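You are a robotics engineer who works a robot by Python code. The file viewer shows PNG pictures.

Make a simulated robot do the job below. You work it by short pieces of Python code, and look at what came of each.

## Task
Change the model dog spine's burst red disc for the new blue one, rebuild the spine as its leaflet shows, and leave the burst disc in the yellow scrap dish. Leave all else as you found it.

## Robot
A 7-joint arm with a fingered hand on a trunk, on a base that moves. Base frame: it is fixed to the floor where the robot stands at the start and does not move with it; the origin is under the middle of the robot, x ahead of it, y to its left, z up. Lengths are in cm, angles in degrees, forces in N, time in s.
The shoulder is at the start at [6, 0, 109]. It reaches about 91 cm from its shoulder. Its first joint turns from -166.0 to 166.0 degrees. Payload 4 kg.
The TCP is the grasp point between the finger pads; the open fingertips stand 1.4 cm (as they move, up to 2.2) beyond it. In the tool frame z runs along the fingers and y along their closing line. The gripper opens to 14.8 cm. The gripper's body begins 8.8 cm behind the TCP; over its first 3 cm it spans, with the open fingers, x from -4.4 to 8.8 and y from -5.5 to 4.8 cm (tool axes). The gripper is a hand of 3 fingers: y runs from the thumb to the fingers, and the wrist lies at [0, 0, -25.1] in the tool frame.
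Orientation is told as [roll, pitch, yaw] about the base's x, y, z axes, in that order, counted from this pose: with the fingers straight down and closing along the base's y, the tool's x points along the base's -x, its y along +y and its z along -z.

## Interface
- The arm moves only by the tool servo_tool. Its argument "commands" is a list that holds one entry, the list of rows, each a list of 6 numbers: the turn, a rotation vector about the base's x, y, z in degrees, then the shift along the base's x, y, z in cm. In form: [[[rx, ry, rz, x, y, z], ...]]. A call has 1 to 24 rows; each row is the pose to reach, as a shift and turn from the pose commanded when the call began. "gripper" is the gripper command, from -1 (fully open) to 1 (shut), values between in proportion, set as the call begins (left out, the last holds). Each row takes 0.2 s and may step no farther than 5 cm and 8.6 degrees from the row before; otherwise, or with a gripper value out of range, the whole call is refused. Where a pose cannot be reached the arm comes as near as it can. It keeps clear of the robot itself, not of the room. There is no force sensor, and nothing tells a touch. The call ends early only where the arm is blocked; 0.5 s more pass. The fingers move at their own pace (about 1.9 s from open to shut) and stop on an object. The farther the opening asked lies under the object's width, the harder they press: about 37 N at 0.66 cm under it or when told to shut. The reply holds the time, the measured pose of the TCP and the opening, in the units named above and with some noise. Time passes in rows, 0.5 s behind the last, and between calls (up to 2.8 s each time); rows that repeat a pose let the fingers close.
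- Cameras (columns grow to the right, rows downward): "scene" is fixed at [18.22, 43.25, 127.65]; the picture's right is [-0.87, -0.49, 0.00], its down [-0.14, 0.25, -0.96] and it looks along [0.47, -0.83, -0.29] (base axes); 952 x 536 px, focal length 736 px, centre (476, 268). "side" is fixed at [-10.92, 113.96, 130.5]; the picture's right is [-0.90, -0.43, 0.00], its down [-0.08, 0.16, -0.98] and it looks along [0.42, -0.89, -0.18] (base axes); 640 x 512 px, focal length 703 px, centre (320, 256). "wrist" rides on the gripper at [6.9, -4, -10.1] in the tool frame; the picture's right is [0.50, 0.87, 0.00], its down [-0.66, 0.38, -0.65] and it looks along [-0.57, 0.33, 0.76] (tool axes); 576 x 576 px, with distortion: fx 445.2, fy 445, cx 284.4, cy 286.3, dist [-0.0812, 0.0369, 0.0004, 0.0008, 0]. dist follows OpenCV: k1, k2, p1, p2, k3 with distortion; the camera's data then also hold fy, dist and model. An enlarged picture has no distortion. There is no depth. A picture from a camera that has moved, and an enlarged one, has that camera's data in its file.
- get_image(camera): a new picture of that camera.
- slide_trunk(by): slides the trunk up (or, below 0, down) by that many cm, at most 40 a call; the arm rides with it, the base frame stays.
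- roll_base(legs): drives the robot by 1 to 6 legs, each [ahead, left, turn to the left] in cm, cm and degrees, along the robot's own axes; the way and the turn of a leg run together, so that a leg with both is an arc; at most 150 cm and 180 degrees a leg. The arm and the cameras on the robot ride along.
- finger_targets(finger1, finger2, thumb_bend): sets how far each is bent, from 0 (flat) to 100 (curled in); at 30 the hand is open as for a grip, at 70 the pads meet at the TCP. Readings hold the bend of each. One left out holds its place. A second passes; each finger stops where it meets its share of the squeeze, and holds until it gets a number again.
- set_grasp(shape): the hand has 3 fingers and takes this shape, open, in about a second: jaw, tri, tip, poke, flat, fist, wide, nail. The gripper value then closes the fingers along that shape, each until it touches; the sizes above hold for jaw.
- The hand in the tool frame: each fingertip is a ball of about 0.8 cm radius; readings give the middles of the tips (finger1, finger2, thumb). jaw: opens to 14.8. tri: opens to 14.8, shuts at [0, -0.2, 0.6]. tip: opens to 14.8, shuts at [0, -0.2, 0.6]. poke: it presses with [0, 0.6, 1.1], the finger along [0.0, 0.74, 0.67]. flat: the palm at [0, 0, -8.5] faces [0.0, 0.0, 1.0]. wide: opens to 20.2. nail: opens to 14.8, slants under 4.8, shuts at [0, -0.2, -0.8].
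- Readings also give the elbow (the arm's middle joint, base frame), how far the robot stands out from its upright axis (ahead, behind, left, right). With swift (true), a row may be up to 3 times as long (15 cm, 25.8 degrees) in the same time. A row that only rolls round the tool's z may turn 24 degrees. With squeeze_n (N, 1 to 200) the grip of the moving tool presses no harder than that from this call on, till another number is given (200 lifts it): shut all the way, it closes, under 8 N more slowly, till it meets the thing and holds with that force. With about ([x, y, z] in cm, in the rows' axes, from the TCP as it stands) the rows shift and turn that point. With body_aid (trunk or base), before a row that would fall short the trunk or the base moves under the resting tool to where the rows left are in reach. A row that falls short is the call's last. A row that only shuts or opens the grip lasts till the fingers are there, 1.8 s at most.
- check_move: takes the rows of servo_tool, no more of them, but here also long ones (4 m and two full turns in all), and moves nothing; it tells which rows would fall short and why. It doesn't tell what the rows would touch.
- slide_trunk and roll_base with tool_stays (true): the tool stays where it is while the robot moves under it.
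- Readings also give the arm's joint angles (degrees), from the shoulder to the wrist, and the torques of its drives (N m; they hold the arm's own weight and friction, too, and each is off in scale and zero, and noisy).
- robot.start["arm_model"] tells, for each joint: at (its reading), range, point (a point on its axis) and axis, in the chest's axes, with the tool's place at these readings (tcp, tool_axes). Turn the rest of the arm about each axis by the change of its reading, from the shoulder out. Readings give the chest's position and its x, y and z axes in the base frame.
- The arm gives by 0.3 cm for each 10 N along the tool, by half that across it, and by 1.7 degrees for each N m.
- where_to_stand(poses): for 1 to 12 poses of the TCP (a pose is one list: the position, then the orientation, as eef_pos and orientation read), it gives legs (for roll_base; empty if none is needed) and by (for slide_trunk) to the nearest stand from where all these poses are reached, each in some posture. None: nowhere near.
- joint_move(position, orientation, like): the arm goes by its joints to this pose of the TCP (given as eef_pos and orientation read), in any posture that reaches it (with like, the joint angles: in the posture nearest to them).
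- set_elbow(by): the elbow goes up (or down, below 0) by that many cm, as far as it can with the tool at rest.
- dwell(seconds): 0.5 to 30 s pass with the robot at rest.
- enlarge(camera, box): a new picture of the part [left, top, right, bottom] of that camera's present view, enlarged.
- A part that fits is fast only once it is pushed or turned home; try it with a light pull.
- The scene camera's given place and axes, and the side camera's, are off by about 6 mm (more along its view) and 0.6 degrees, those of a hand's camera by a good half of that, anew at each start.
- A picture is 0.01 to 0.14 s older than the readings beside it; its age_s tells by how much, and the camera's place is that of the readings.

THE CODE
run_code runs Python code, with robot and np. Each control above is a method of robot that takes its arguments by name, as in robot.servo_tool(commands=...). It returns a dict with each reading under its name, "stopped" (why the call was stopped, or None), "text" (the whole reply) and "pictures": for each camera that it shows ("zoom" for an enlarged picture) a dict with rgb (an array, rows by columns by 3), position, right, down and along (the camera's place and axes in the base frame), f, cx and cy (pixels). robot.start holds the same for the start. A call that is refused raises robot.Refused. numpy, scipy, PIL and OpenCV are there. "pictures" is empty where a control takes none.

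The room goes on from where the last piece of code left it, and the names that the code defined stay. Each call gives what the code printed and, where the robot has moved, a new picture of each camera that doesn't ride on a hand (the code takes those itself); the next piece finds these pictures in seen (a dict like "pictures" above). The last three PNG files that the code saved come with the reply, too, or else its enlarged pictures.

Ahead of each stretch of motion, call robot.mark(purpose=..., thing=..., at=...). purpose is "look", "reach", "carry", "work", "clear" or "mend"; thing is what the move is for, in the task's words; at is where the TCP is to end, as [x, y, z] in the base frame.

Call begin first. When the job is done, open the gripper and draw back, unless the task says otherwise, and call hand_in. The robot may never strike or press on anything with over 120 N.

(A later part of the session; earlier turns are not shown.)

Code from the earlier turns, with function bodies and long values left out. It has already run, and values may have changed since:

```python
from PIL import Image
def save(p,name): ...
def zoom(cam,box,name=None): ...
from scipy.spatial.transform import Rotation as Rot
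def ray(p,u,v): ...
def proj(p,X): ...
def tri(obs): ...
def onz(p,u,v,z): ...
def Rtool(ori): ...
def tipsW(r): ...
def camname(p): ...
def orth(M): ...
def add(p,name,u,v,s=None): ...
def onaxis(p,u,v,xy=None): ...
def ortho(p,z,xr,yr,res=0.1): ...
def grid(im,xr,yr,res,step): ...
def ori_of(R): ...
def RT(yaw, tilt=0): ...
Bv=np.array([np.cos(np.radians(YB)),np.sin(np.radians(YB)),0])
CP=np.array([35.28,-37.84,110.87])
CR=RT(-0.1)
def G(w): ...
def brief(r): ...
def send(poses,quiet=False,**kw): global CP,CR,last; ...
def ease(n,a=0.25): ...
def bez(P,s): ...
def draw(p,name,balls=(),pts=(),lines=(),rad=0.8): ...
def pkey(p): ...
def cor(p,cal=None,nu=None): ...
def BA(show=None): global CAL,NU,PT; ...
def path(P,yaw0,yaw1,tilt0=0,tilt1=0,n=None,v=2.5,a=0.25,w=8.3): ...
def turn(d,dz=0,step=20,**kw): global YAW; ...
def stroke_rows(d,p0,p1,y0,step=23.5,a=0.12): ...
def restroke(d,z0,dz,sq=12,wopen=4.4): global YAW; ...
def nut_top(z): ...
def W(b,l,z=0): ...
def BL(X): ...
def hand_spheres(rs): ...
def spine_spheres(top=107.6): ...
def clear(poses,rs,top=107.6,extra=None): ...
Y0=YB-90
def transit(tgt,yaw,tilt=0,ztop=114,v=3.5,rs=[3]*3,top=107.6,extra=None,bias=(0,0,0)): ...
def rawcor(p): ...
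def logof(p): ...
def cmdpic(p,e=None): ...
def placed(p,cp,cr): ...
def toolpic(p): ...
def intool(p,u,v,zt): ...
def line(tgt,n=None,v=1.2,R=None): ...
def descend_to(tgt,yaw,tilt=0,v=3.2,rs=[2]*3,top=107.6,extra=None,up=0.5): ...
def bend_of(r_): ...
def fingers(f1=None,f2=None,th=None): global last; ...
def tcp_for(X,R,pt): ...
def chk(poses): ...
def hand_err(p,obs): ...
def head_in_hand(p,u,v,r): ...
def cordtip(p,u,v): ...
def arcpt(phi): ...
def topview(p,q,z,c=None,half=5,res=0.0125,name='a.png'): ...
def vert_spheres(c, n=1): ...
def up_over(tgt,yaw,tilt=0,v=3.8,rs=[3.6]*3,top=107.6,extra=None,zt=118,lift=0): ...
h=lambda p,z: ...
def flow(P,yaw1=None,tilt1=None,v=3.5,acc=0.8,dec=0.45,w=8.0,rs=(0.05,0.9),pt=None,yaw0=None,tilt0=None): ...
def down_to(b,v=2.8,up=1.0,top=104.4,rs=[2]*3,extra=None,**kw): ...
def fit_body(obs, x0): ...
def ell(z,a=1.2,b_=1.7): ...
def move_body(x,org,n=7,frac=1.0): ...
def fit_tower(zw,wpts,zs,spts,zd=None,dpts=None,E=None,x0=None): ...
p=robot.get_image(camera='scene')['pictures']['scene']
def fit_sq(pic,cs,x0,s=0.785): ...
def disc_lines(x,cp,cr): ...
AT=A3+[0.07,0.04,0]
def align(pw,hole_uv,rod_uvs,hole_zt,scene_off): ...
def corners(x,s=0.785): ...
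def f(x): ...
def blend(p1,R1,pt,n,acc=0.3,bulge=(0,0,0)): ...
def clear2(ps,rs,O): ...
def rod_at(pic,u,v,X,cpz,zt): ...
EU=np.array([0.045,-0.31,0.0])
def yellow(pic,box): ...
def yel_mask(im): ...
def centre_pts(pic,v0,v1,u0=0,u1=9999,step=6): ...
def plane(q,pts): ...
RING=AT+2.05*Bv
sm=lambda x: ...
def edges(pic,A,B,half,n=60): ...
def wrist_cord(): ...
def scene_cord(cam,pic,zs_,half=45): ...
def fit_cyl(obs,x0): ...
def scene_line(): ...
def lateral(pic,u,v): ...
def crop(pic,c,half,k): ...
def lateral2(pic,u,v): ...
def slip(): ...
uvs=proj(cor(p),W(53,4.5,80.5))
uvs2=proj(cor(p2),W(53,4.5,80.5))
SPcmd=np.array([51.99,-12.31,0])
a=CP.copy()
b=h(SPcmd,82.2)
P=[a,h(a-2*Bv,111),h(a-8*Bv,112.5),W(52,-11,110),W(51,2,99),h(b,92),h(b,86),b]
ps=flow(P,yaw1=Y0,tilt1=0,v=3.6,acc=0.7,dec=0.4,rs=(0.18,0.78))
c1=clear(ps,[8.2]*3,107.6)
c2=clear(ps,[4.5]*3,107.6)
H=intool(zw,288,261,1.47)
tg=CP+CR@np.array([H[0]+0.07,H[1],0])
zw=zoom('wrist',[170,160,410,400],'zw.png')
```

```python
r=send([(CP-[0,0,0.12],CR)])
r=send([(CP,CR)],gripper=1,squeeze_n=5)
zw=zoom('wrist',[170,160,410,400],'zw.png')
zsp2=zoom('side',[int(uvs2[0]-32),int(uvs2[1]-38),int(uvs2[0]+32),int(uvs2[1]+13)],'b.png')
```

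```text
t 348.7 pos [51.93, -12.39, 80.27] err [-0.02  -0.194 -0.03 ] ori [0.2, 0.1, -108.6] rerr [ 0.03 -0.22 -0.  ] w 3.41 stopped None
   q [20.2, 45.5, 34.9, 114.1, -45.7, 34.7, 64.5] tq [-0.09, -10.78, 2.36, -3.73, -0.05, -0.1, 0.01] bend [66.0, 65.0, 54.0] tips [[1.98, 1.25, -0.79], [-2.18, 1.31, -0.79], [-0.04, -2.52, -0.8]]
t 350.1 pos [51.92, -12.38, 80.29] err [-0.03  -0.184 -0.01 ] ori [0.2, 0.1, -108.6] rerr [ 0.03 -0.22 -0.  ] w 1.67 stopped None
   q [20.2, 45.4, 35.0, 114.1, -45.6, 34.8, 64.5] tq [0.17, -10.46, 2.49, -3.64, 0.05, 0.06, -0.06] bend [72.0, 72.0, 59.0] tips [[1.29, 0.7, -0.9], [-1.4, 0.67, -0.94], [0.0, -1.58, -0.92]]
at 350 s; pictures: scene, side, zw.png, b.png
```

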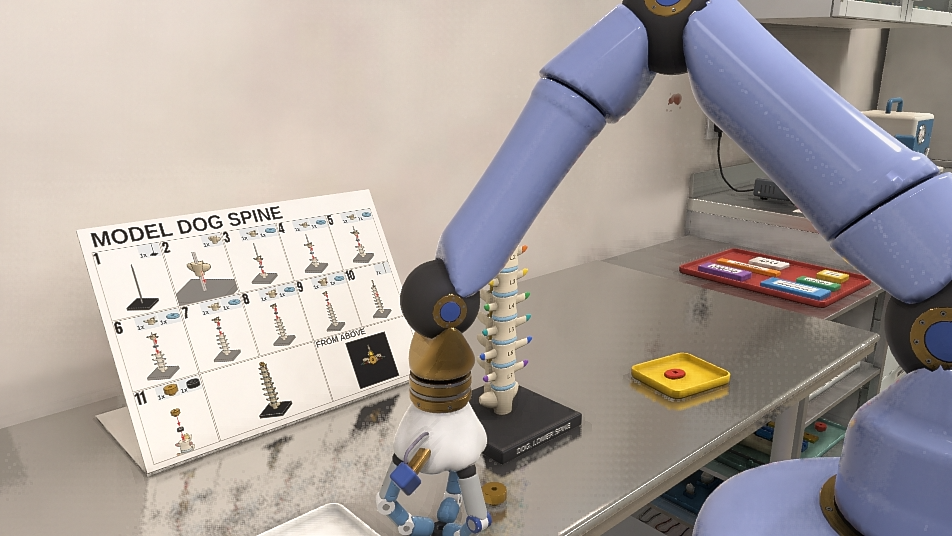

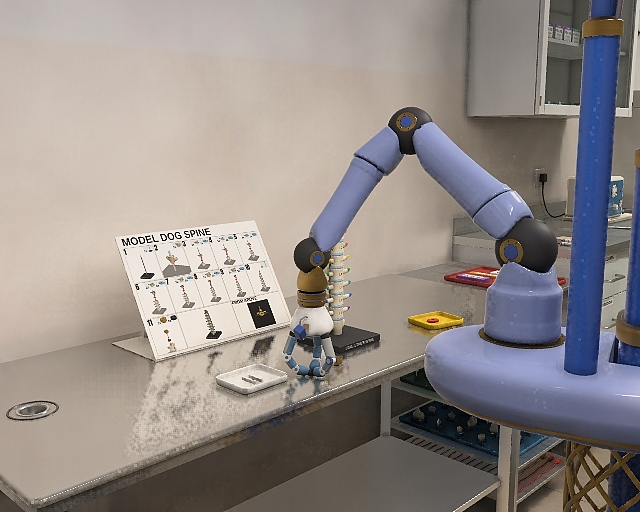

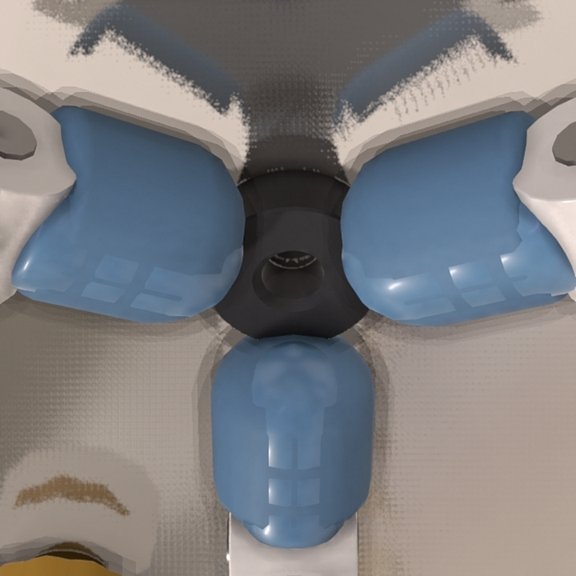

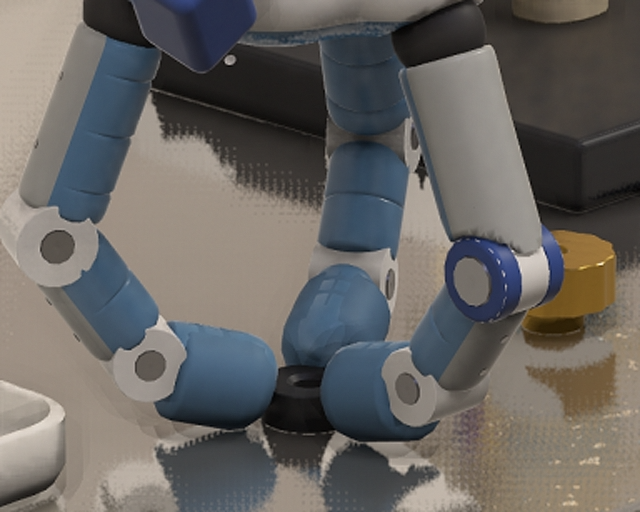

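```python
robot.mark(purpose='mend',thing='black spacer',at=[float(x) for x in np.round(CP-[0,0,0.25],2)])
r=send([(CP,CR)],gripper=G(3.0))
r=send([(CP-[0,0,0.25],CR)])
zw=zoom('wrist',[170,160,410,400],'zw.png')
zsp2=zoom('side',[int(uvs2[0]-32),int(uvs2[1]-38),int(uvs2[0]+32),int(uvs2[1]+13)],'b.png')
```

```text
t 351.5 pos [51.93, -12.38, 80.26] err [-0.02  -0.184 -0.04 ] ori [0.2, 0.1, -108.6] rerr [ 0.03 -0.22 -0.  ] w 2.86 stopped None
   q [20.2, 45.5, 34.9, 114.1, -45.7, 34.7, 64.5] tq [0.06, -10.64, 2.59, -3.81, 0.02, 0.05, -0.03] bend [67.0, 67.0, 56.0] tips [[1.88, 1.12, -0.73], [-2.03, 1.06, -0.79], [0.02, -2.3, -0.79]]
t 352.0 pos [52.05, -12.31, 79.99] err [ 0.1   -0.114 -0.06 ] ori [0.2, 0.1, -108.6] rerr [ 0.03 -0.22 -0.  ] w 2.95 stopped None
   q [20.1, 45.8, 34.7, 113.9, -45.9, 34.5, 64.5] tq [0.37, -10.46, 2.56, -3.94, -0.01, -0.06, -0.07] bend [67.0, 67.0, 56.0] tips [[1.94, 1.22, -0.79], [-2.01, 1.2, -0.85], [0.02, -2.3, -0.79]]
at 352 s; pictures: scene, side, zw.png, b.png
```

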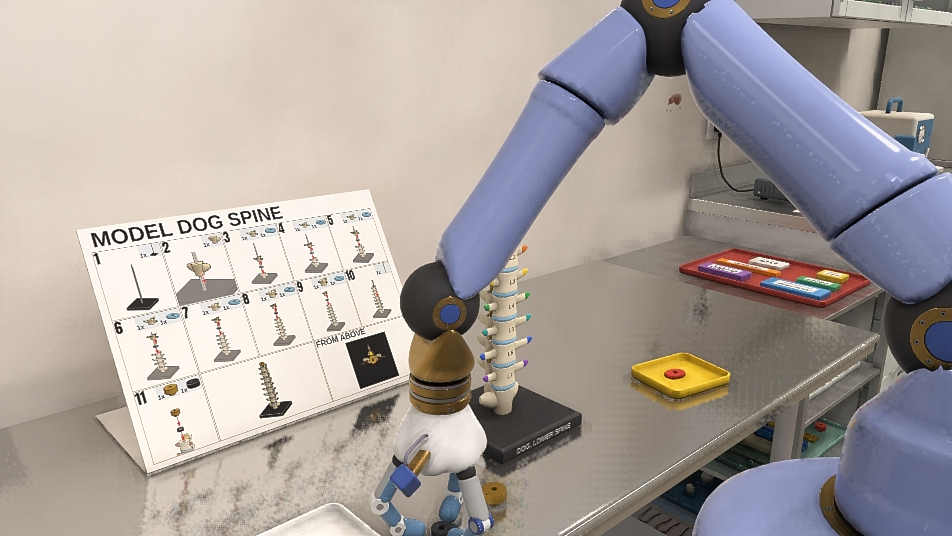

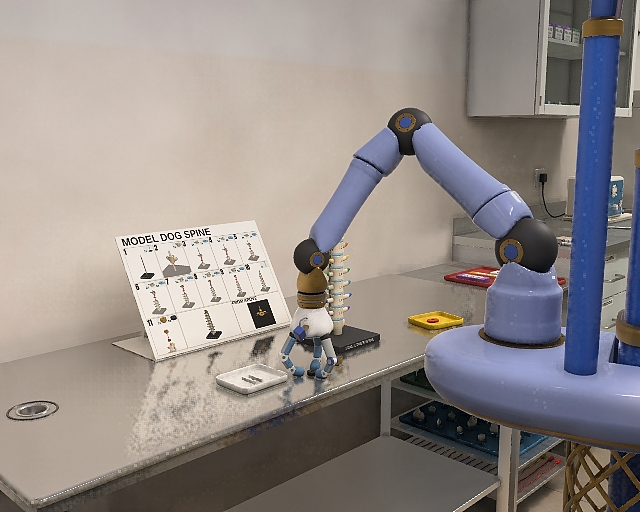

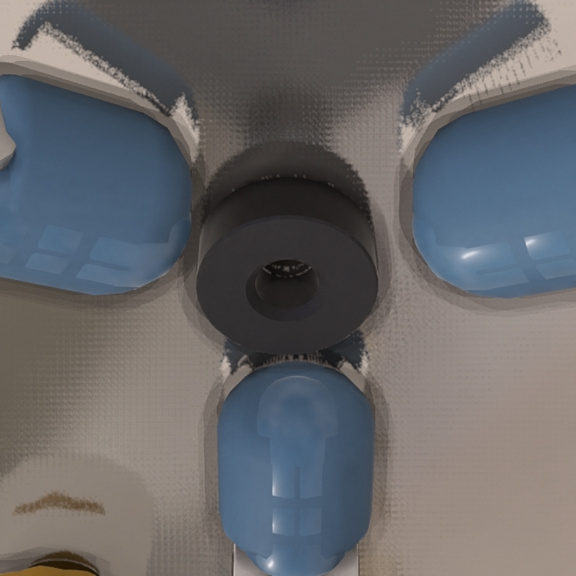

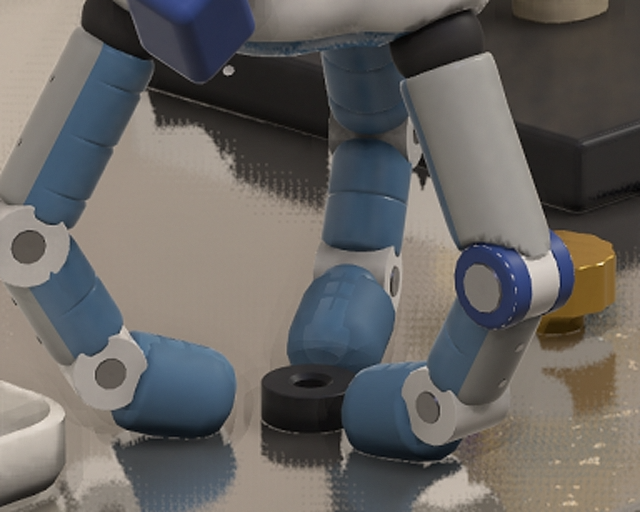

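```python
r=send([(CP-[0,0,0.14],CR)])
r=send([(CP,CR)],gripper=1,squeeze_n=5)
zw=zoom('wrist',[170,160,410,400],'zw.png')
zsp2=zoom('side',[int(uvs2[0]-32),int(uvs2[1]-38),int(uvs2[0]+32),int(uvs2[1]+13)],'b.png')
```

```text
t 352.7 pos [52.07, -12.45, 80.07] err [ 0.12  -0.254  0.16 ] ori [0.2, 0.1, -108.6] rerr [ 0.03 -0.22 -0.  ] w 2.99 stopped None
   q [20.0, 45.9, 34.5, 113.9, -45.9, 34.5, 64.5] tq [-0.11, -9.93, 2.36, -3.77, 0.01, -0.05, -0.05] bend [67.0, 67.0, 56.0] tips [[1.94, 1.22, -0.79], [-2.01, 1.2, -0.85], [0.02, -2.3, -0.79]]
t 353.4 pos [52.08, -12.45, 80.05] err [ 0.13  -0.254  0.14 ] ori [0.2, 0.1, -108.6] rerr [ 0.03 -0.22 -0.  ] w 1.94 stopped None
   q [20.0, 45.9, 34.5, 113.9, -46.0, 34.4, 64.6] tq [0.25, -10.31, 2.57, -2.98, 0.09, 0.13, -0.09] bend [71.0, 71.0, 59.0] tips [[1.45, 0.89, -0.74], [-1.47, 0.98, -0.79], [-0.01, -1.7, -0.85]]
at 353 s; pictures: scene, side, zw.png, b.png
```

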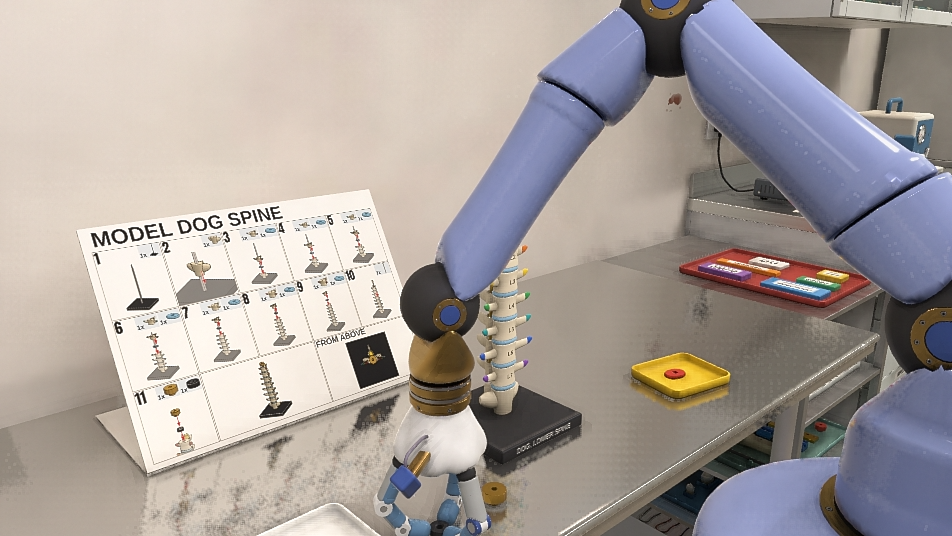

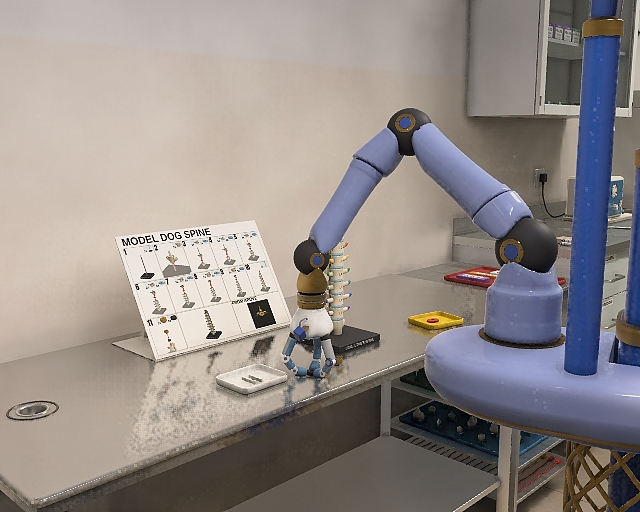

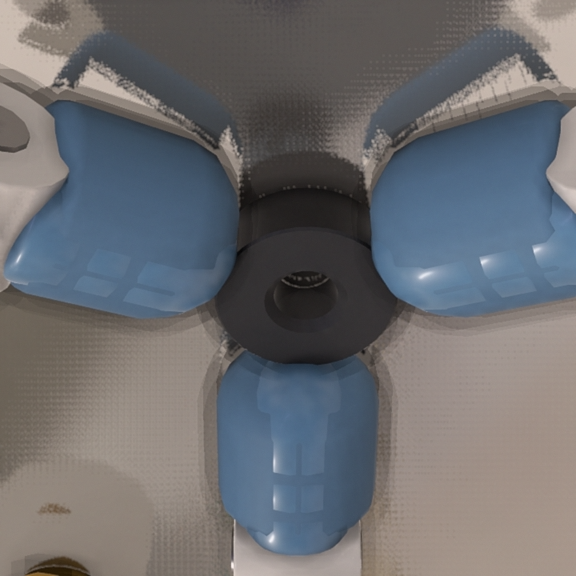

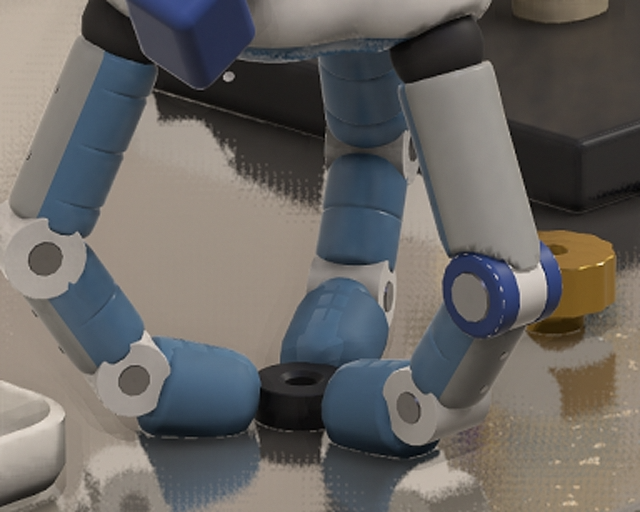

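```python
robot.mark(purpose='carry',thing='black spacer',at=[56.9,-36.1,107.8])
a=CP.copy()
r=send([(a+[0,0,0.8],CR),(a+[0,0,1.6],CR)])
zA=zoom('wrist',[230,220,350,340],'a.png')
r=robot.dwell(seconds=1.5);last=r;brief(r)
zB=zoom('wrist',[230,220,350,340],'b.png')
zsp2=zoom('side',[int(uvs2[0]-32),int(uvs2[1]-38),int(uvs2[0]+32),int(uvs2[1]+13)],'c.png')
```

```text
t 354.2 pos [51.93, -12.37, 81.34] err [-0.02  -0.174 -0.17 ] ori [0.2, 0.1, -108.5] rerr [ 0.03 -0.22  0.1 ] w 1.89 stopped None
   q [21.9, 44.6, 37.1, 114.2, -45.6, 36.4, 64.3] tq [-0.22, -10.52, 2.73, -3.87, 0.09, 0.11, -0.01] bend [71.0, 71.0, 58.0] tips [[1.47, 0.81, -0.89], [-1.39, 0.81, -0.85], [0.0, -1.53, -0.93]]
t 355.7 pos [51.95, -12.37, 81.32] err [-0.    -0.174 -0.19 ] ori [0.2, 0.1, -108.7] rerr [ 0.03 -0.22 -0.1 ] w 1.87 stopped None
   q [21.9, 44.7, 37.1, 114.2, -45.5, 36.4, 64.3] tq [-0.05, -10.52, 2.76, -4.04, -0.02, 0.05, -0.04] bend [71.0, 71.0, 58.0] tips [[1.47, 0.81, -0.89], [-1.39, 0.81, -0.85], [0.0, -1.53, -0.93]]
at 356 s; pictures: scene, side, a.png, b.png, c.png
```

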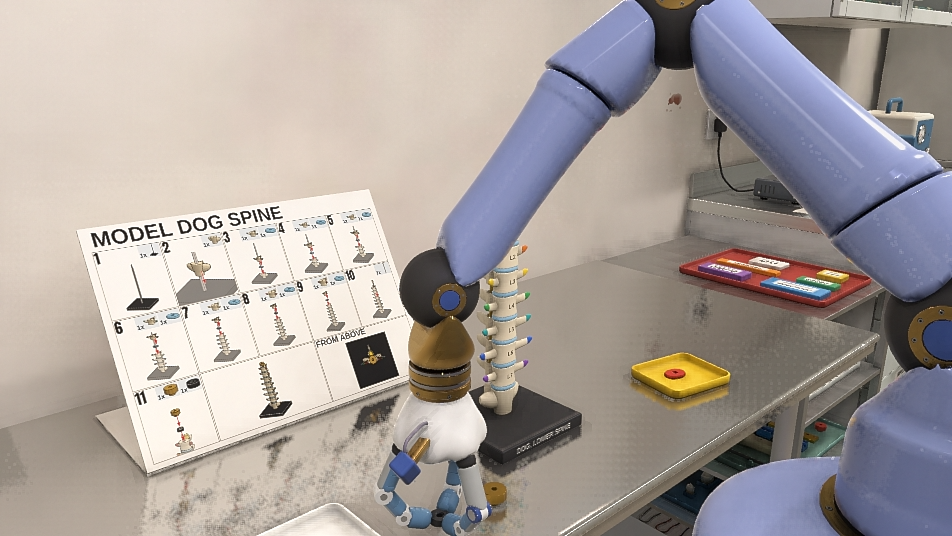

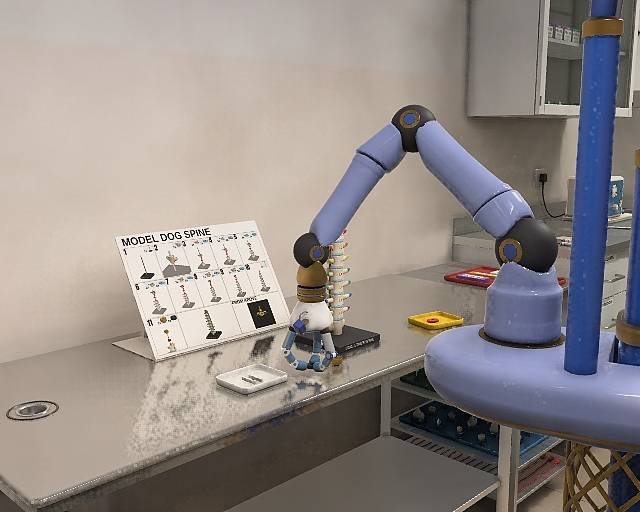

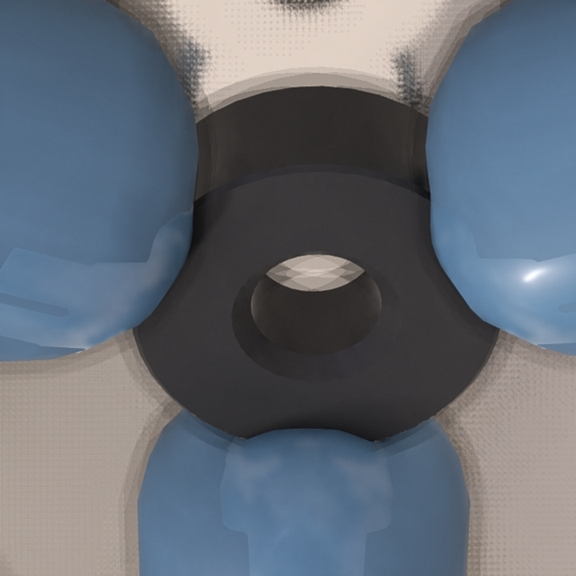

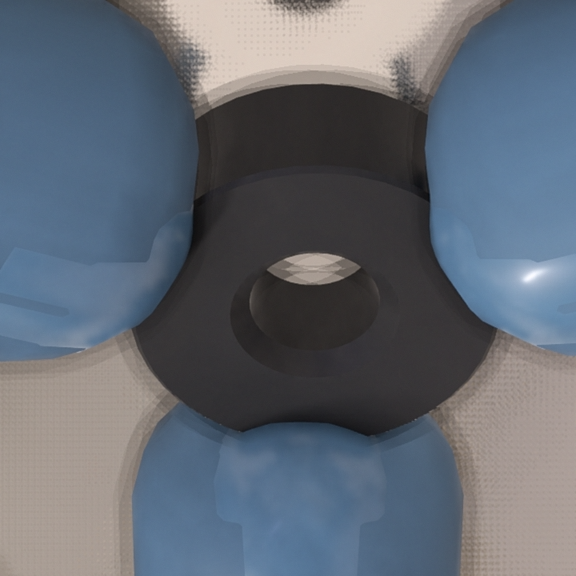

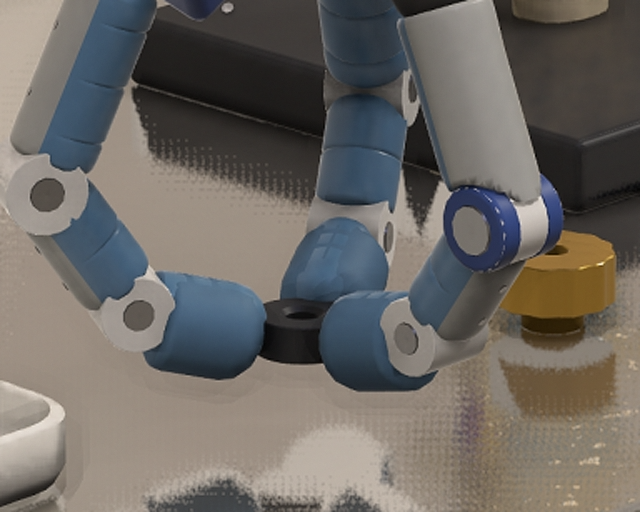

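```python
zC=zoom('wrist',[230,220,350,340],'a.png')
ps=robot.get_image(camera='scene')['pictures']['scene'];save(ps,'b.png')
uv=proj(cor(ps),AT+[0,0,109.5]);print(uv)
z2=zoom('scene',[int(uv[0]-45),int(uv[1]-40),int(uv[0]+45),int(uv[1]+40)],'c.png')
print(intool(zC,314,315,-0.78), last['fingertips'])
a=CP.copy();b=AT+[0,0,111.1]-EU
P=[a,h(a,90),h(a,105),h(a+(b-a)*0.1,117),h(a+(b-a)*0.9,118),h(b,116.5),h(b,114.5),b]
pp=flow(P,yaw1=Y0,tilt1=0,v=3.5,acc=0.55,dec=0.3);print(len(pp))
chk(pp[:24]);
print(np.array([x for x,_ in pp]).round(1))
print(robot.start['arm_model'])
```

```text
[507.18  204.978]
[ 0.087  0.044 -0.78 ] [[1.47, 0.81, -0.89], [-1.39, 0.81, -0.85], [0.0, -1.53, -0.93]]
23
every row is in reach
fingertips at the last pose, as now bent (base frame): [[58.1, -35.2, 112.0], [57.2, -37.8, 112.0], [55.4, -35.7, 112.0]]
[[ 52.  -12.2  82.1]
 [ 52.  -12.2  83.2]
 [ 52.  -12.2  84.8]
 [ 52.  -12.3  87. ]
 [ 52.  -12.4  89.7]
 [ 52.  -12.7  92.9]
 [ 52.2 -13.2  96.3]
 [ 52.3 -14.   99.6]
 [ 52.6 -15.1 102.8]
 [ 52.9 -16.7 105.9]
 [ 53.3 -18.7 108.6]
 [ 53.8 -21.  111.1]
 [ 54.3 -23.6 112.9]
 [ 54.8 -26.1 114.3]
 [ 55.3 -28.6 115.1]
 [ 55.8 -30.9 115.5]
 [ 56.2 -32.9 115.5]
 [ 56.5 -34.6 115.1]
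 [ 56.8 -35.7 114.1]
 [ 56.8 -36.  113. ]
 [ 56.9 -36.1 112.1]
 [ 56.9 -36.1 111.4]
 [ 56.9 -36.1 111.1]]
{'at': [-6.51, -8.55, -40.4, 115.03, -5.82, 71.59, -121.73], 'range': [[-164.0, 164.0], [-84.0, 118.0], [-147.0, 147.0], [2.0, 147.0], [-164.0, 164.0], [-115.0, 115.0], [-172.0, 172.0]], 'point': [[6.0, 0.0, -16.17], [6.0, 0.0, 0.02], [4.51, -0.17, 10.01], [4.03, -2.61, 33.72], [13.16, -8.69, 33.9], [30.91, -19.67, 26.95], [30.91, -19.67, 19.95]], 'axis': [[0.0, 0.0, -1.0], [-0.1134, 0.9935, 0.0], [-0.1476, -0.0169, 0.9889], [0.5505, 0.8293, 0.0963], [0.807, -0.499, -0.3159], [0.5259, 0.8505, 0.0001], [0.0, 0.0001, -1.0]], 'slides': [False, False, False, False, False, False, False], 'tcp': [30.91, -19.66, 1.88], 'tool_axes': [[-1.0, 0.0, 0.0], [0.0, 1.0, 0.0001], [0.0, 0.0001, -1.0]]}
at 356 s; pictures: scene, side, a.png, b.png, c.png
```

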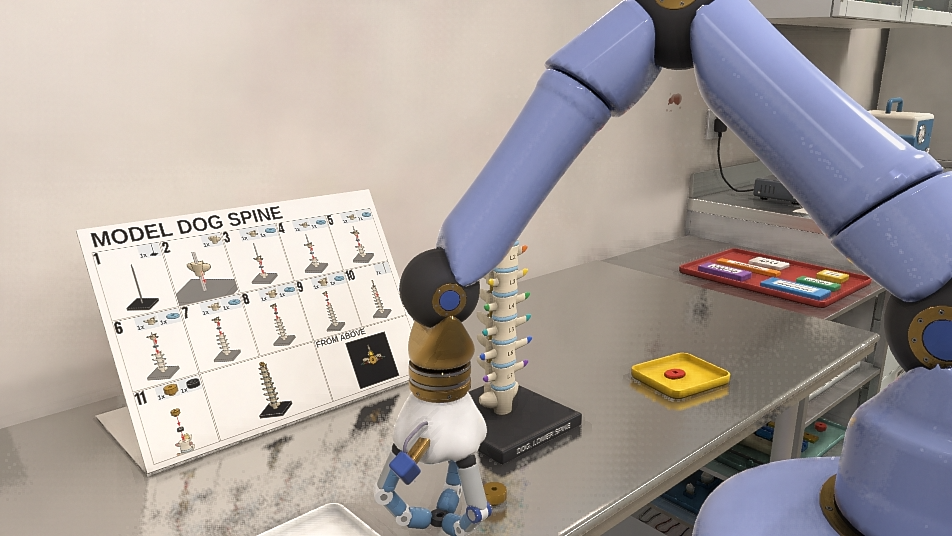

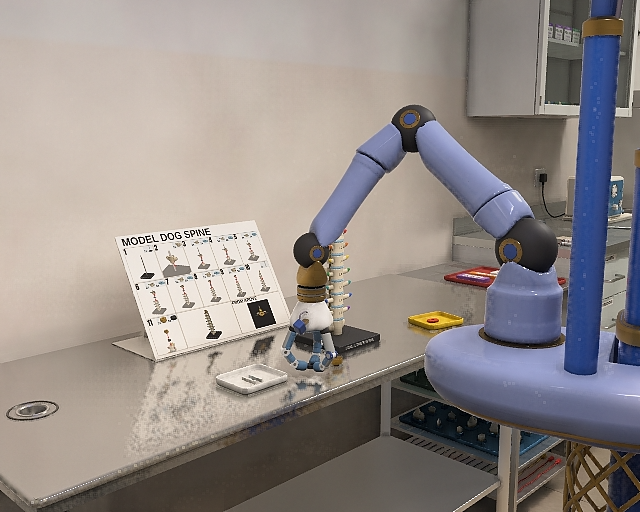

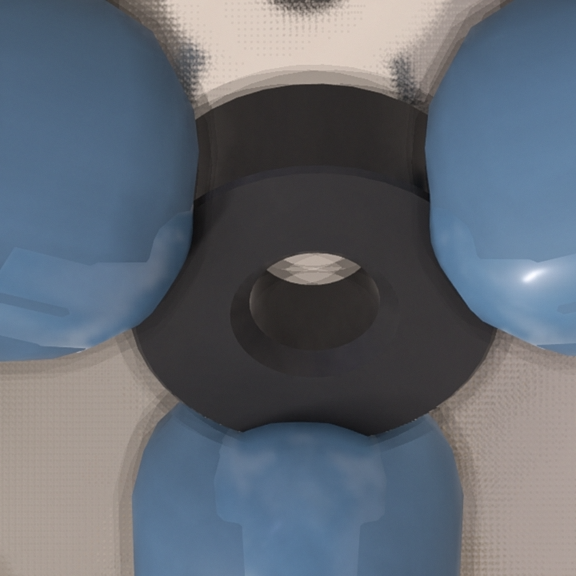

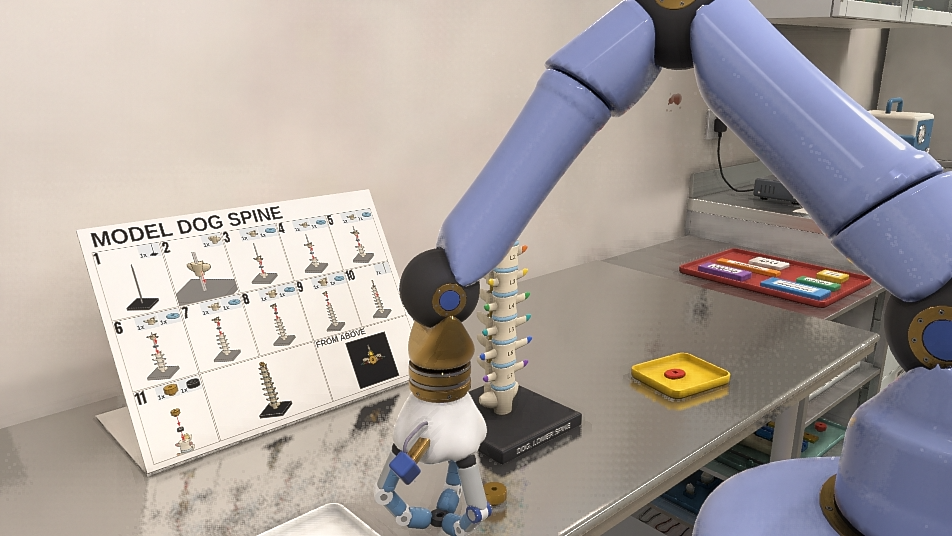

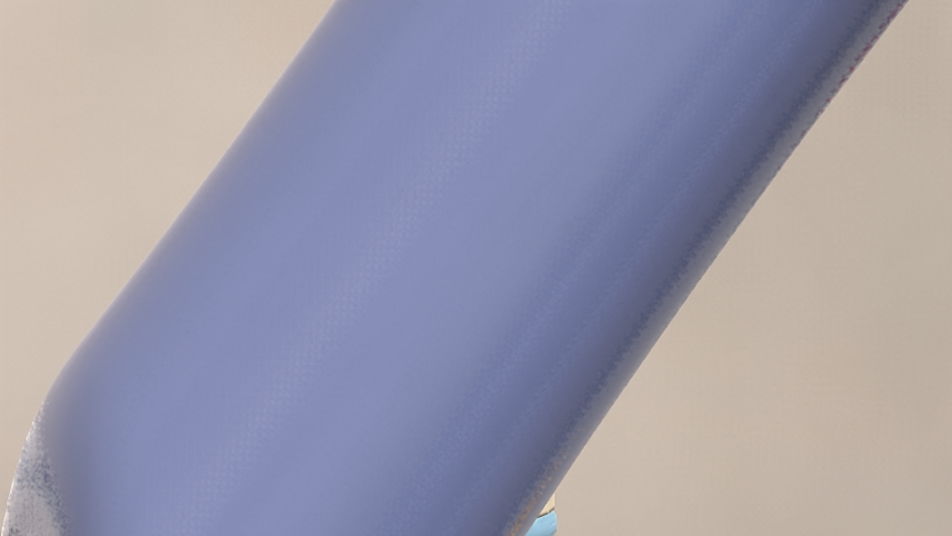

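```python
SH=np.array([0.087,0.044,0.0])
a=CP.copy();b=tcp_for(AT+[0,0,111.05]-EU,RT(Y0),SH)
P=[a,h(a,90),h(a,105),h(a+(b-a)*0.1,117),h(a+(b-a)*0.9,118),h(b,116.5),h(b,114.5),b]
pp=flow(P,yaw1=Y0,tilt1=0,v=3.5,acc=0.55,dec=0.3)
o=clear(pp,last)
robot.mark(purpose='carry',thing='black spacer',at=[float(x) for x in h(b,108.0)])
r=send(pp)
zD=zoom('wrist',[230,220,350,340],'a.png')
uv=proj(cor(ps),AT+[0,0,110]);
z2=zoom('scene',[int(uv[0]-45),int(uv[1]-28),int(uv[0]+45),int(uv[1]+28)],'b.png')
zE=zoom('wrist',[190,150,390,350],'c.png')
```

```text
Traceback (most recent call last):
  File "code201", line 5, in <module>
    o=clear(pp,last)
  File "code27", line 25, in clear
    H=hand_spheres(rs);O=spine_spheres(top)
  File "code27", line 6, in hand_spheres
    tip=u*r_+[0,0,0.6];dj=u*np.interp(r_,[0,1.9,3.8,8.2,12],[2.1,3.75,5.35,7.7,10.3])+[0,0,np.interp(r_,[0,1.9,3.8,8.2],[-0.3,-0.75,-1.0,-1.3])]
        ~^~~
numpy._core._exceptions._UFuncNoLoopError: ufunc 'multiply' did not contain a loop with signature matching types (dtype('float64'), dtype('<U7')) -> None
at 356 s; pictures: none, as the robot has not moved
```

```python
o=clear(pp,[1.6,1.6,1.6])
robot.mark(purpose='carry',thing='black spacer',at=[float(x) for x in h(b,108.0)])
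assert o[:,0].min()>1.0
r=send(pp)
zD=zoom('wrist',[230,220,350,340],'a.png')
uv=proj(cor(ps),AT+[0,0,110]);
z2=zoom('scene',[int(uv[0]-45),int(uv[1]-28),int(uv[0]+45),int(uv[1]+28)],'b.png')
zE=zoom('wrist',[190,150,390,350],'c.png')
```

```text
clear spine [13.5 13.4 13.5 13.4 13.2 13.3 13.2 12.8 12.1 11.  10.2  9.3  8.3  7.2  5.9  5.   4.2  3.4  2.5  1.5  0.8  0.4  0.2] min over table 0.59
Traceback (most recent call last):
  File "code202", line 3, in <module>
    assert o[:,0].min()>1.0
           ^^^^^^^^^^^^^^^^
AssertionError
at 356 s; pictures: none, as the robot has not moved
```

```python
r=send(pp)
zD=zoom('wrist',[230,220,350,340],'a.png')
uv=proj(cor(ps),AT+[0,0,110]);
z2=zoom('scene',[int(uv[0]-45),int(uv[1]-28),int(uv[0]+45),int(uv[1]+28)],'b.png')
zE=zoom('wrist',[190,150,390,350],'c.png')
```

```text
t 360.6 pos [56.9, -36.38, 111.15] err [ 0.117 -0.202  0.1  ] ori [0.0, -0.1, -108.6] rerr [-0.09  0.03  0.  ] w 1.72 stopped None
   q [54.3, 32.8, 53.0, 75.2, -25.9, 84.2, 15.3] tq [0.29, -10.61, 2.87, -6.61, 0.09, 0.01, -0.06] bend [71.0, 72.0, 59.0] tips [[1.36, 0.63, -0.88], [-1.42, 0.72, -0.89], [-0.03, -1.68, -0.79]]
at 361 s; pictures: scene, side, a.png, b.png, c.png
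```

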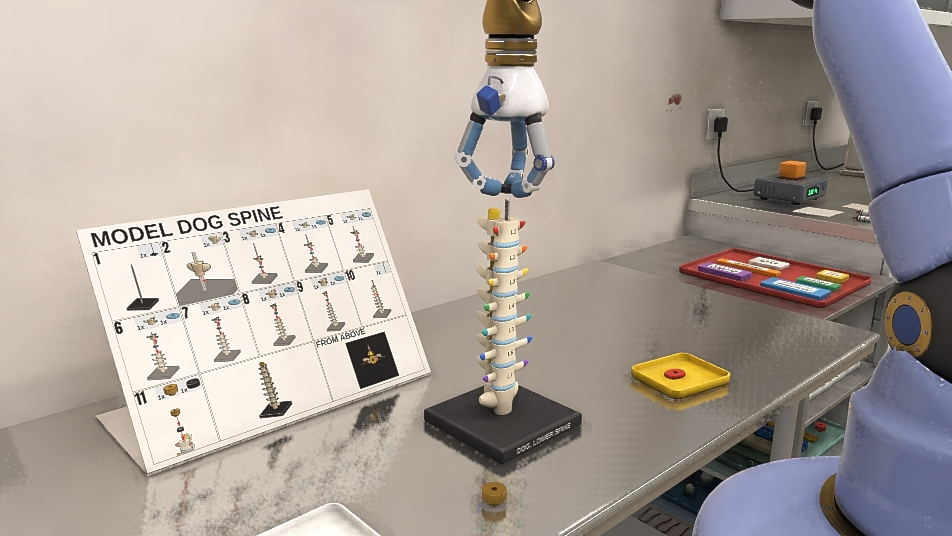

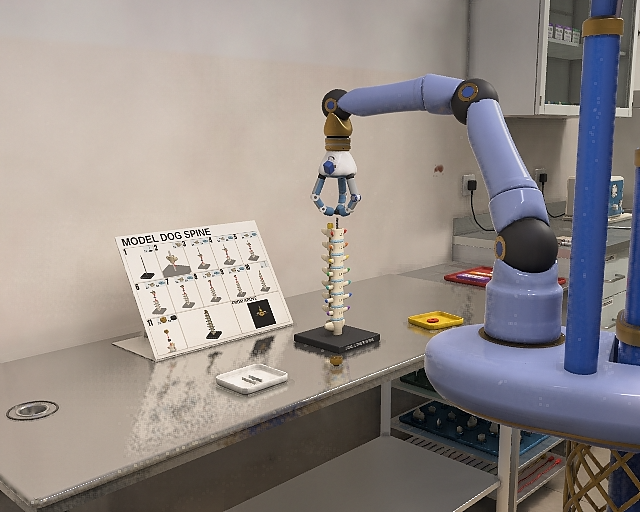

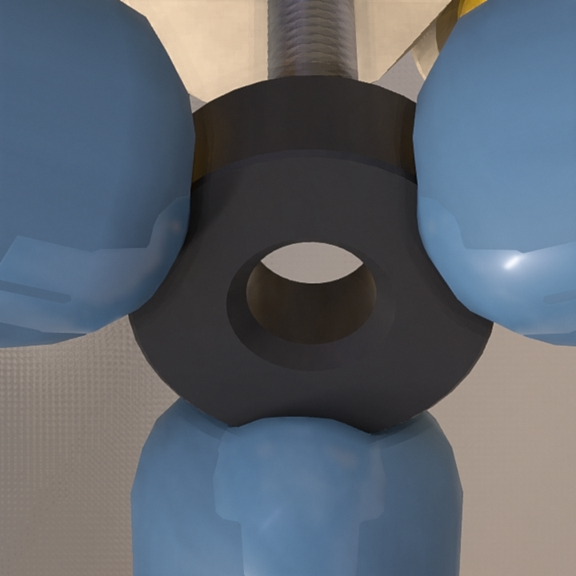

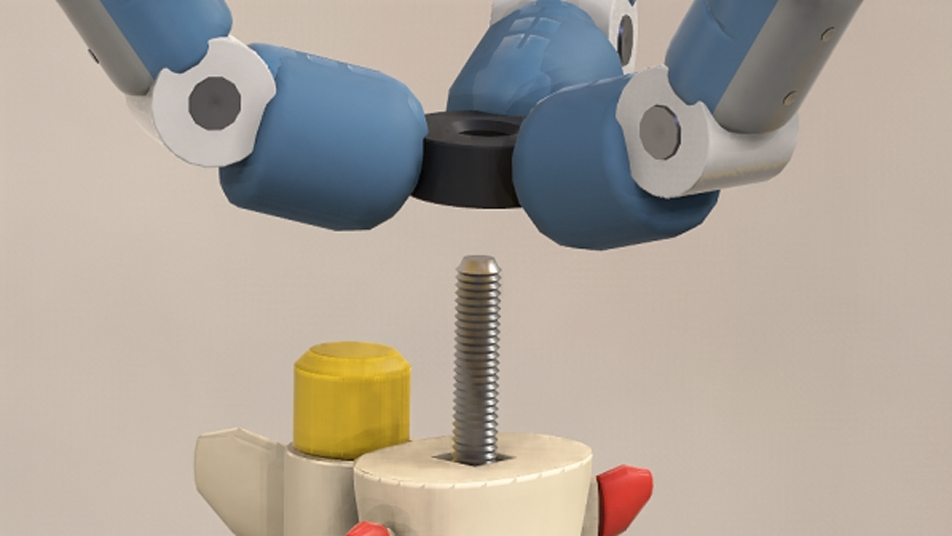

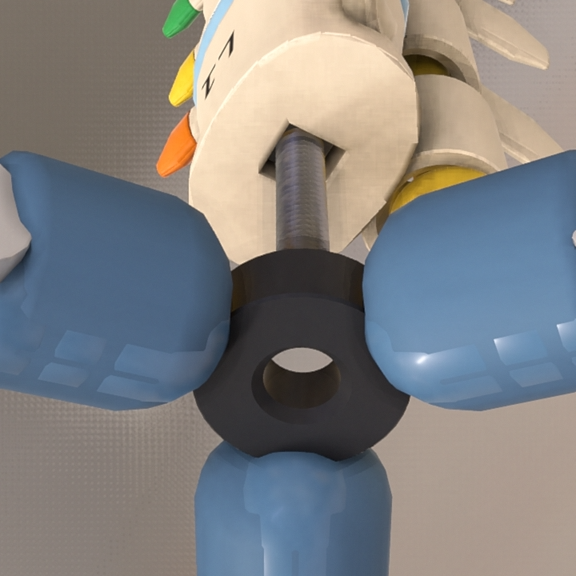

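```python
from scipy.optimize import least_squares
def fit_spacer(pic,obs,x0):
    q=toolpic(pic)
    def circ(x,r,d):
        R=Rot.from_rotvec([x[3],x[4],0],degrees=True).as_matrix()
        t=np.linspace(0,2*np.pi,720)
        return x[:3]+(np.c_[r*np.cos(t),r*np.sin(t),np.full_like(t,d)])@R.T
    def res(x):
        out=[]
        for (r,d),pts in obs:
            uv=proj(q,circ(x,r,d))
            for P_ in pts: out.append(np.linalg.norm(uv-P_,axis=1).min())
        out.append((x[2]+0.8)*10)
        return out
    s=least_squares(res,x0,diff_step=1e-2,x_scale=[.1,.1,.1,3,3])
    x=s.x;R=Rot.from_rotvec([x[3],x[4],0],degrees=True).as_matrix()
    return x,x[:3]+R@[0,0,0.8],np.round(s.fun,1),circ
obs=[((0.45,0),[(227,305),(397,305),(312,242),(312,370)]),((0.35,0.1),[(247,293),(376,293),(312,343)]),((0.35,0.7),[(312,283)]),((1.0,0),[(312,152),(135,340),(490,340)]),((1.0,0.8),[(312,76)])]
x,bot,res,circ=fit_spacer(zD,obs,np.array([0.1,0.05,-0.8,1,1.]));print(x,bot,res)
# stud in the tool frame
zt=CP[2]+0.05-107.6
for u,v in [(290,122),(261,171),(346,152)]: print(intool(zE,u,v,zt))
c=(intool(zE,261,171,zt)+intool(zE,346,152,zt))/2;print('sq centre',c)
for z,(u,v) in [(108.9,(302.5,215))]: print('rod',intool(zE,u,v,CP[2]+.05-z))
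q=toolpic(zE)
for z in [107.6,108.5,109.5,110.2]: print(z,proj(q,[c[0],c[1],CP[2]+.05-z]),proj(q,[bot[0],bot[1],CP[2]+.05-z]))
qs=cor(z2)
print(proj(qs,AT+[0,0,110.22]),proj(qs,CP+EU+CR@x[:3]),proj(qs,CP+EU+CR@bot))
```

```text
[ 0.286 -0.092 -0.99  -2.629 -2.837] [ 0.246 -0.055 -0.192] [ 3.   3.3  2.2  0.8  1.7  1.   2.9  0.1  1.5  2.3  2.9  1.2 -1.9]
[ 0.465 -0.294  3.5  ]
[-0.283 -0.263  3.5  ]
[0.455 0.491 3.5  ]
sq centre [0.086 0.114 3.5  ]
rod [0.142 0.049 2.2  ]
107.6 [303.255 161.555] [297.956 145.179]
108.5 [304.371 201.886] [298.834 185.147]
109.5 [305.739 251.344] [299.912 234.208]
110.2 [306.79  289.303] [300.74 271.9 ]
[478.946 259.883] [478.557 120.994] [477.362 182.908]
at 361 s; pictures: none, as the robot has not moved
```

```python
uv=proj(cor(ps),AT+[0,0,110.6]);
z3=zoom('scene',[int(uv[0]-24),int(uv[1]-20),int(uv[0]+24),int(uv[1]+16)],'a.png')
pside=robot.get_image(camera='side')['pictures']['side']
uv2=proj(cor(pside),AT+[0,0,110.6]);
z4=zoom('side',[int(uv2[0]-20),int(uv2[1]-16),int(uv2[0]+20),int(uv2[1]+16)],'b.png')
print(z3['rgb'].shape,z3['f'],z4['f'])
im=zD['rgb'].astype(float);im=np.clip((im/255)**0.5*330-40,0,255).astype(np.uint8)
Image.fromarray(im).resize((1152,1152),Image.LANCZOS).save('c.png')
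```

```text
(536, 952, 3) 10963.0 11253.7
at 361 s; pictures: a.png, b.png, c.png
```

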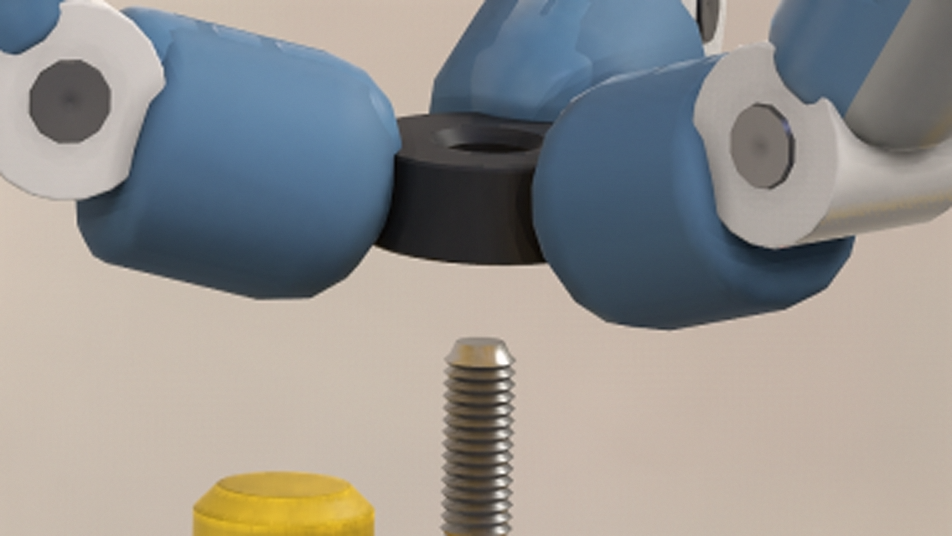

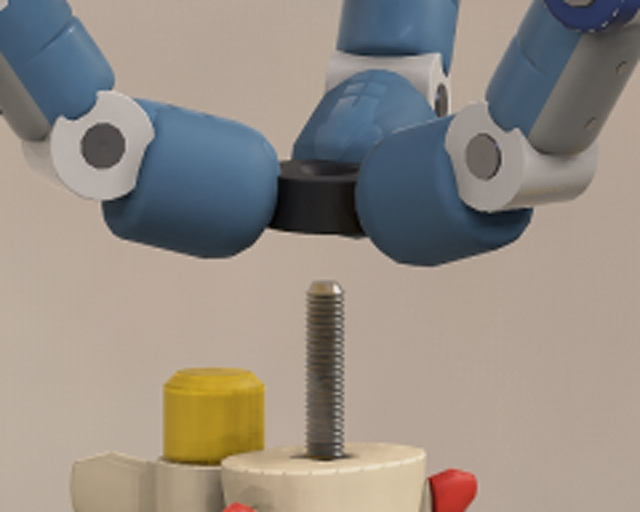

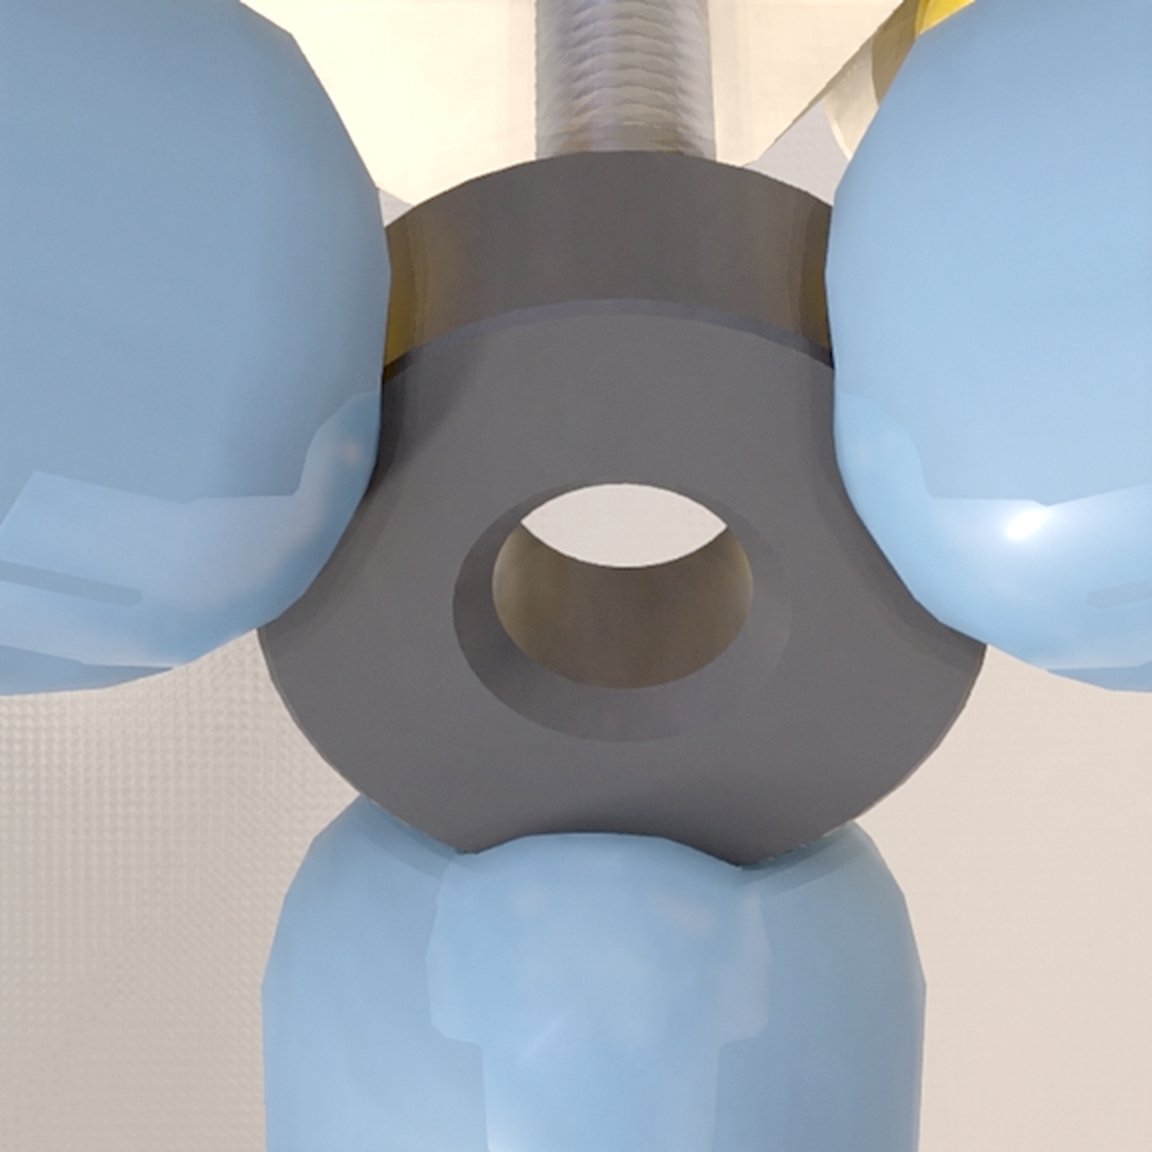

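```python
t=np.linspace(0,2*np.pi,1440)
def circ(x,r,d):
    R=Rot.from_rotvec([x[3],x[4],0],degrees=True).as_matrix()
    return x[:3]+(np.c_[r*np.cos(t),r*np.sin(t),np.full_like(t,d)])@R.T
def sd(uv,P_):
    i=np.linalg.norm(uv-P_,axis=1).argmin();T=uv[(i+1)%len(uv)]-uv[i-1];T/=np.linalg.norm(T)+1e-9
    return float(T[0]*(P_[1]-uv[i][1])-T[1]*(P_[0]-uv[i][0]))
qw=toolpic(zD);qe=toolpic(zE);qs=cor(z3)
Wp=lambda L:[np.array(a)/2 for a in L]
def res(v):
    x=v[:5];ro,rh,ch,th=v[5:9];e=v[9:12];out=[]
    for (r_,d),pts in [((rh+ch,0),Wp([(453,608),(793,612),(622,484),(622,742),(500,700),(745,705)])),((rh,ch),Wp([(494,585),(752,585),(622,688)])),((rh,th-ch),Wp([(622,567),(560,552),(690,552)])),((ro,0.03),Wp([(622,298),(450,335),(800,348),(262,645),(985,660),(330,762),(900,780)])),((ro,th-0.03),Wp([(622,152),(450,190),(790,182)]))]:
        uv=proj(qw,circ(x,r_,d));out+=[sd(uv,P_)/1.0 for P_ in pts]
    for (r_,d),pts in [((rh+ch,0),[(433,138),(495,124),(495,153)]),((ro,0.0),[(495,168),(405,158),(470,112)]),((ro,th-0.03),[(495,264),(378,246)])]:
        uv=proj(qs,CP+e+circ(x,r_,d)@CR.T);out+=[sd(uv,np.array(P_,float))/1.5 for P_ in pts]
    S=ST
    Tl=lambda X:CR.T@(X-CP-e)
    out+=list((proj(qe,Tl(h(S,107.6)))-[303.3,161.5])/1.5)
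    uv=proj(qw,np.array([Tl(h(S,z)) for z in np.linspace(108,110.2,50)]));out.append((np.interp(40,uv[:,1],uv[:,0])-312.3)/1.0)
    out+=[(ro-1.05)/0.1,(rh-.35)/.03,(ch-.1)/.03,(th-.8)/.05,(e[2]-0.05)/0.06]
    return out
o_,d_=ray(qs,481,342);ST=o_+d_*((AT-o_)[:2]@d_[:2])/(d_[:2]@d_[:2]);print('stud top',ST)
s=least_squares(res,np.r_[0.15,0,-0.85,-2,-3,1.05,.36,.1,.8,0.05,-0.3,0.05],diff_step=None,x_scale=np.r_[.1,.1,.1,3,3,.1,.1,.1,.1,.1,.1,.1])
v=s.x;print(v.round(3),np.round(s.fun,1))
R_=Rot.from_rotvec([v[3],v[4],0],degrees=True).as_matrix()
for d in [0,0.4,0.8]:
    X=CP+v[9:12]+CR@(v[:3]+R_@[0,0,d]);print(d,X,(X-ST)[:2].round(3))
```

```text
stud top [ 56.894 -36.421 110.242]
[ 0.135 -0.005 -0.79  -2.814 -0.773  1.037  0.364  0.111  0.808 -0.006 -0.267  0.095] [ 0.  -1.1  2.5  0.8  0.5 -0.5 -0.  -0.4  0.8 -1.1 -1.6 -0.  -2.7  0.   3.1 -0.1 -1.1  0.5  2.5 -0.2  0.  -1.8  1.7 -1.8 -0.4 -0.  -0.4  0.8 -0.7
 -0.4 -1.3 -0.4  1.  -0.1  0.5  0.4  0.2  0.8]
0 [ 56.815 -36.316 111.935] [-0.079  0.105]
0.4 [ 56.832 -36.328 111.536] [-0.062  0.093]
0.8 [ 56.849 -36.339 111.136] [-0.045  0.082]
at 361 s; pictures: none, as the robot has not moved
```

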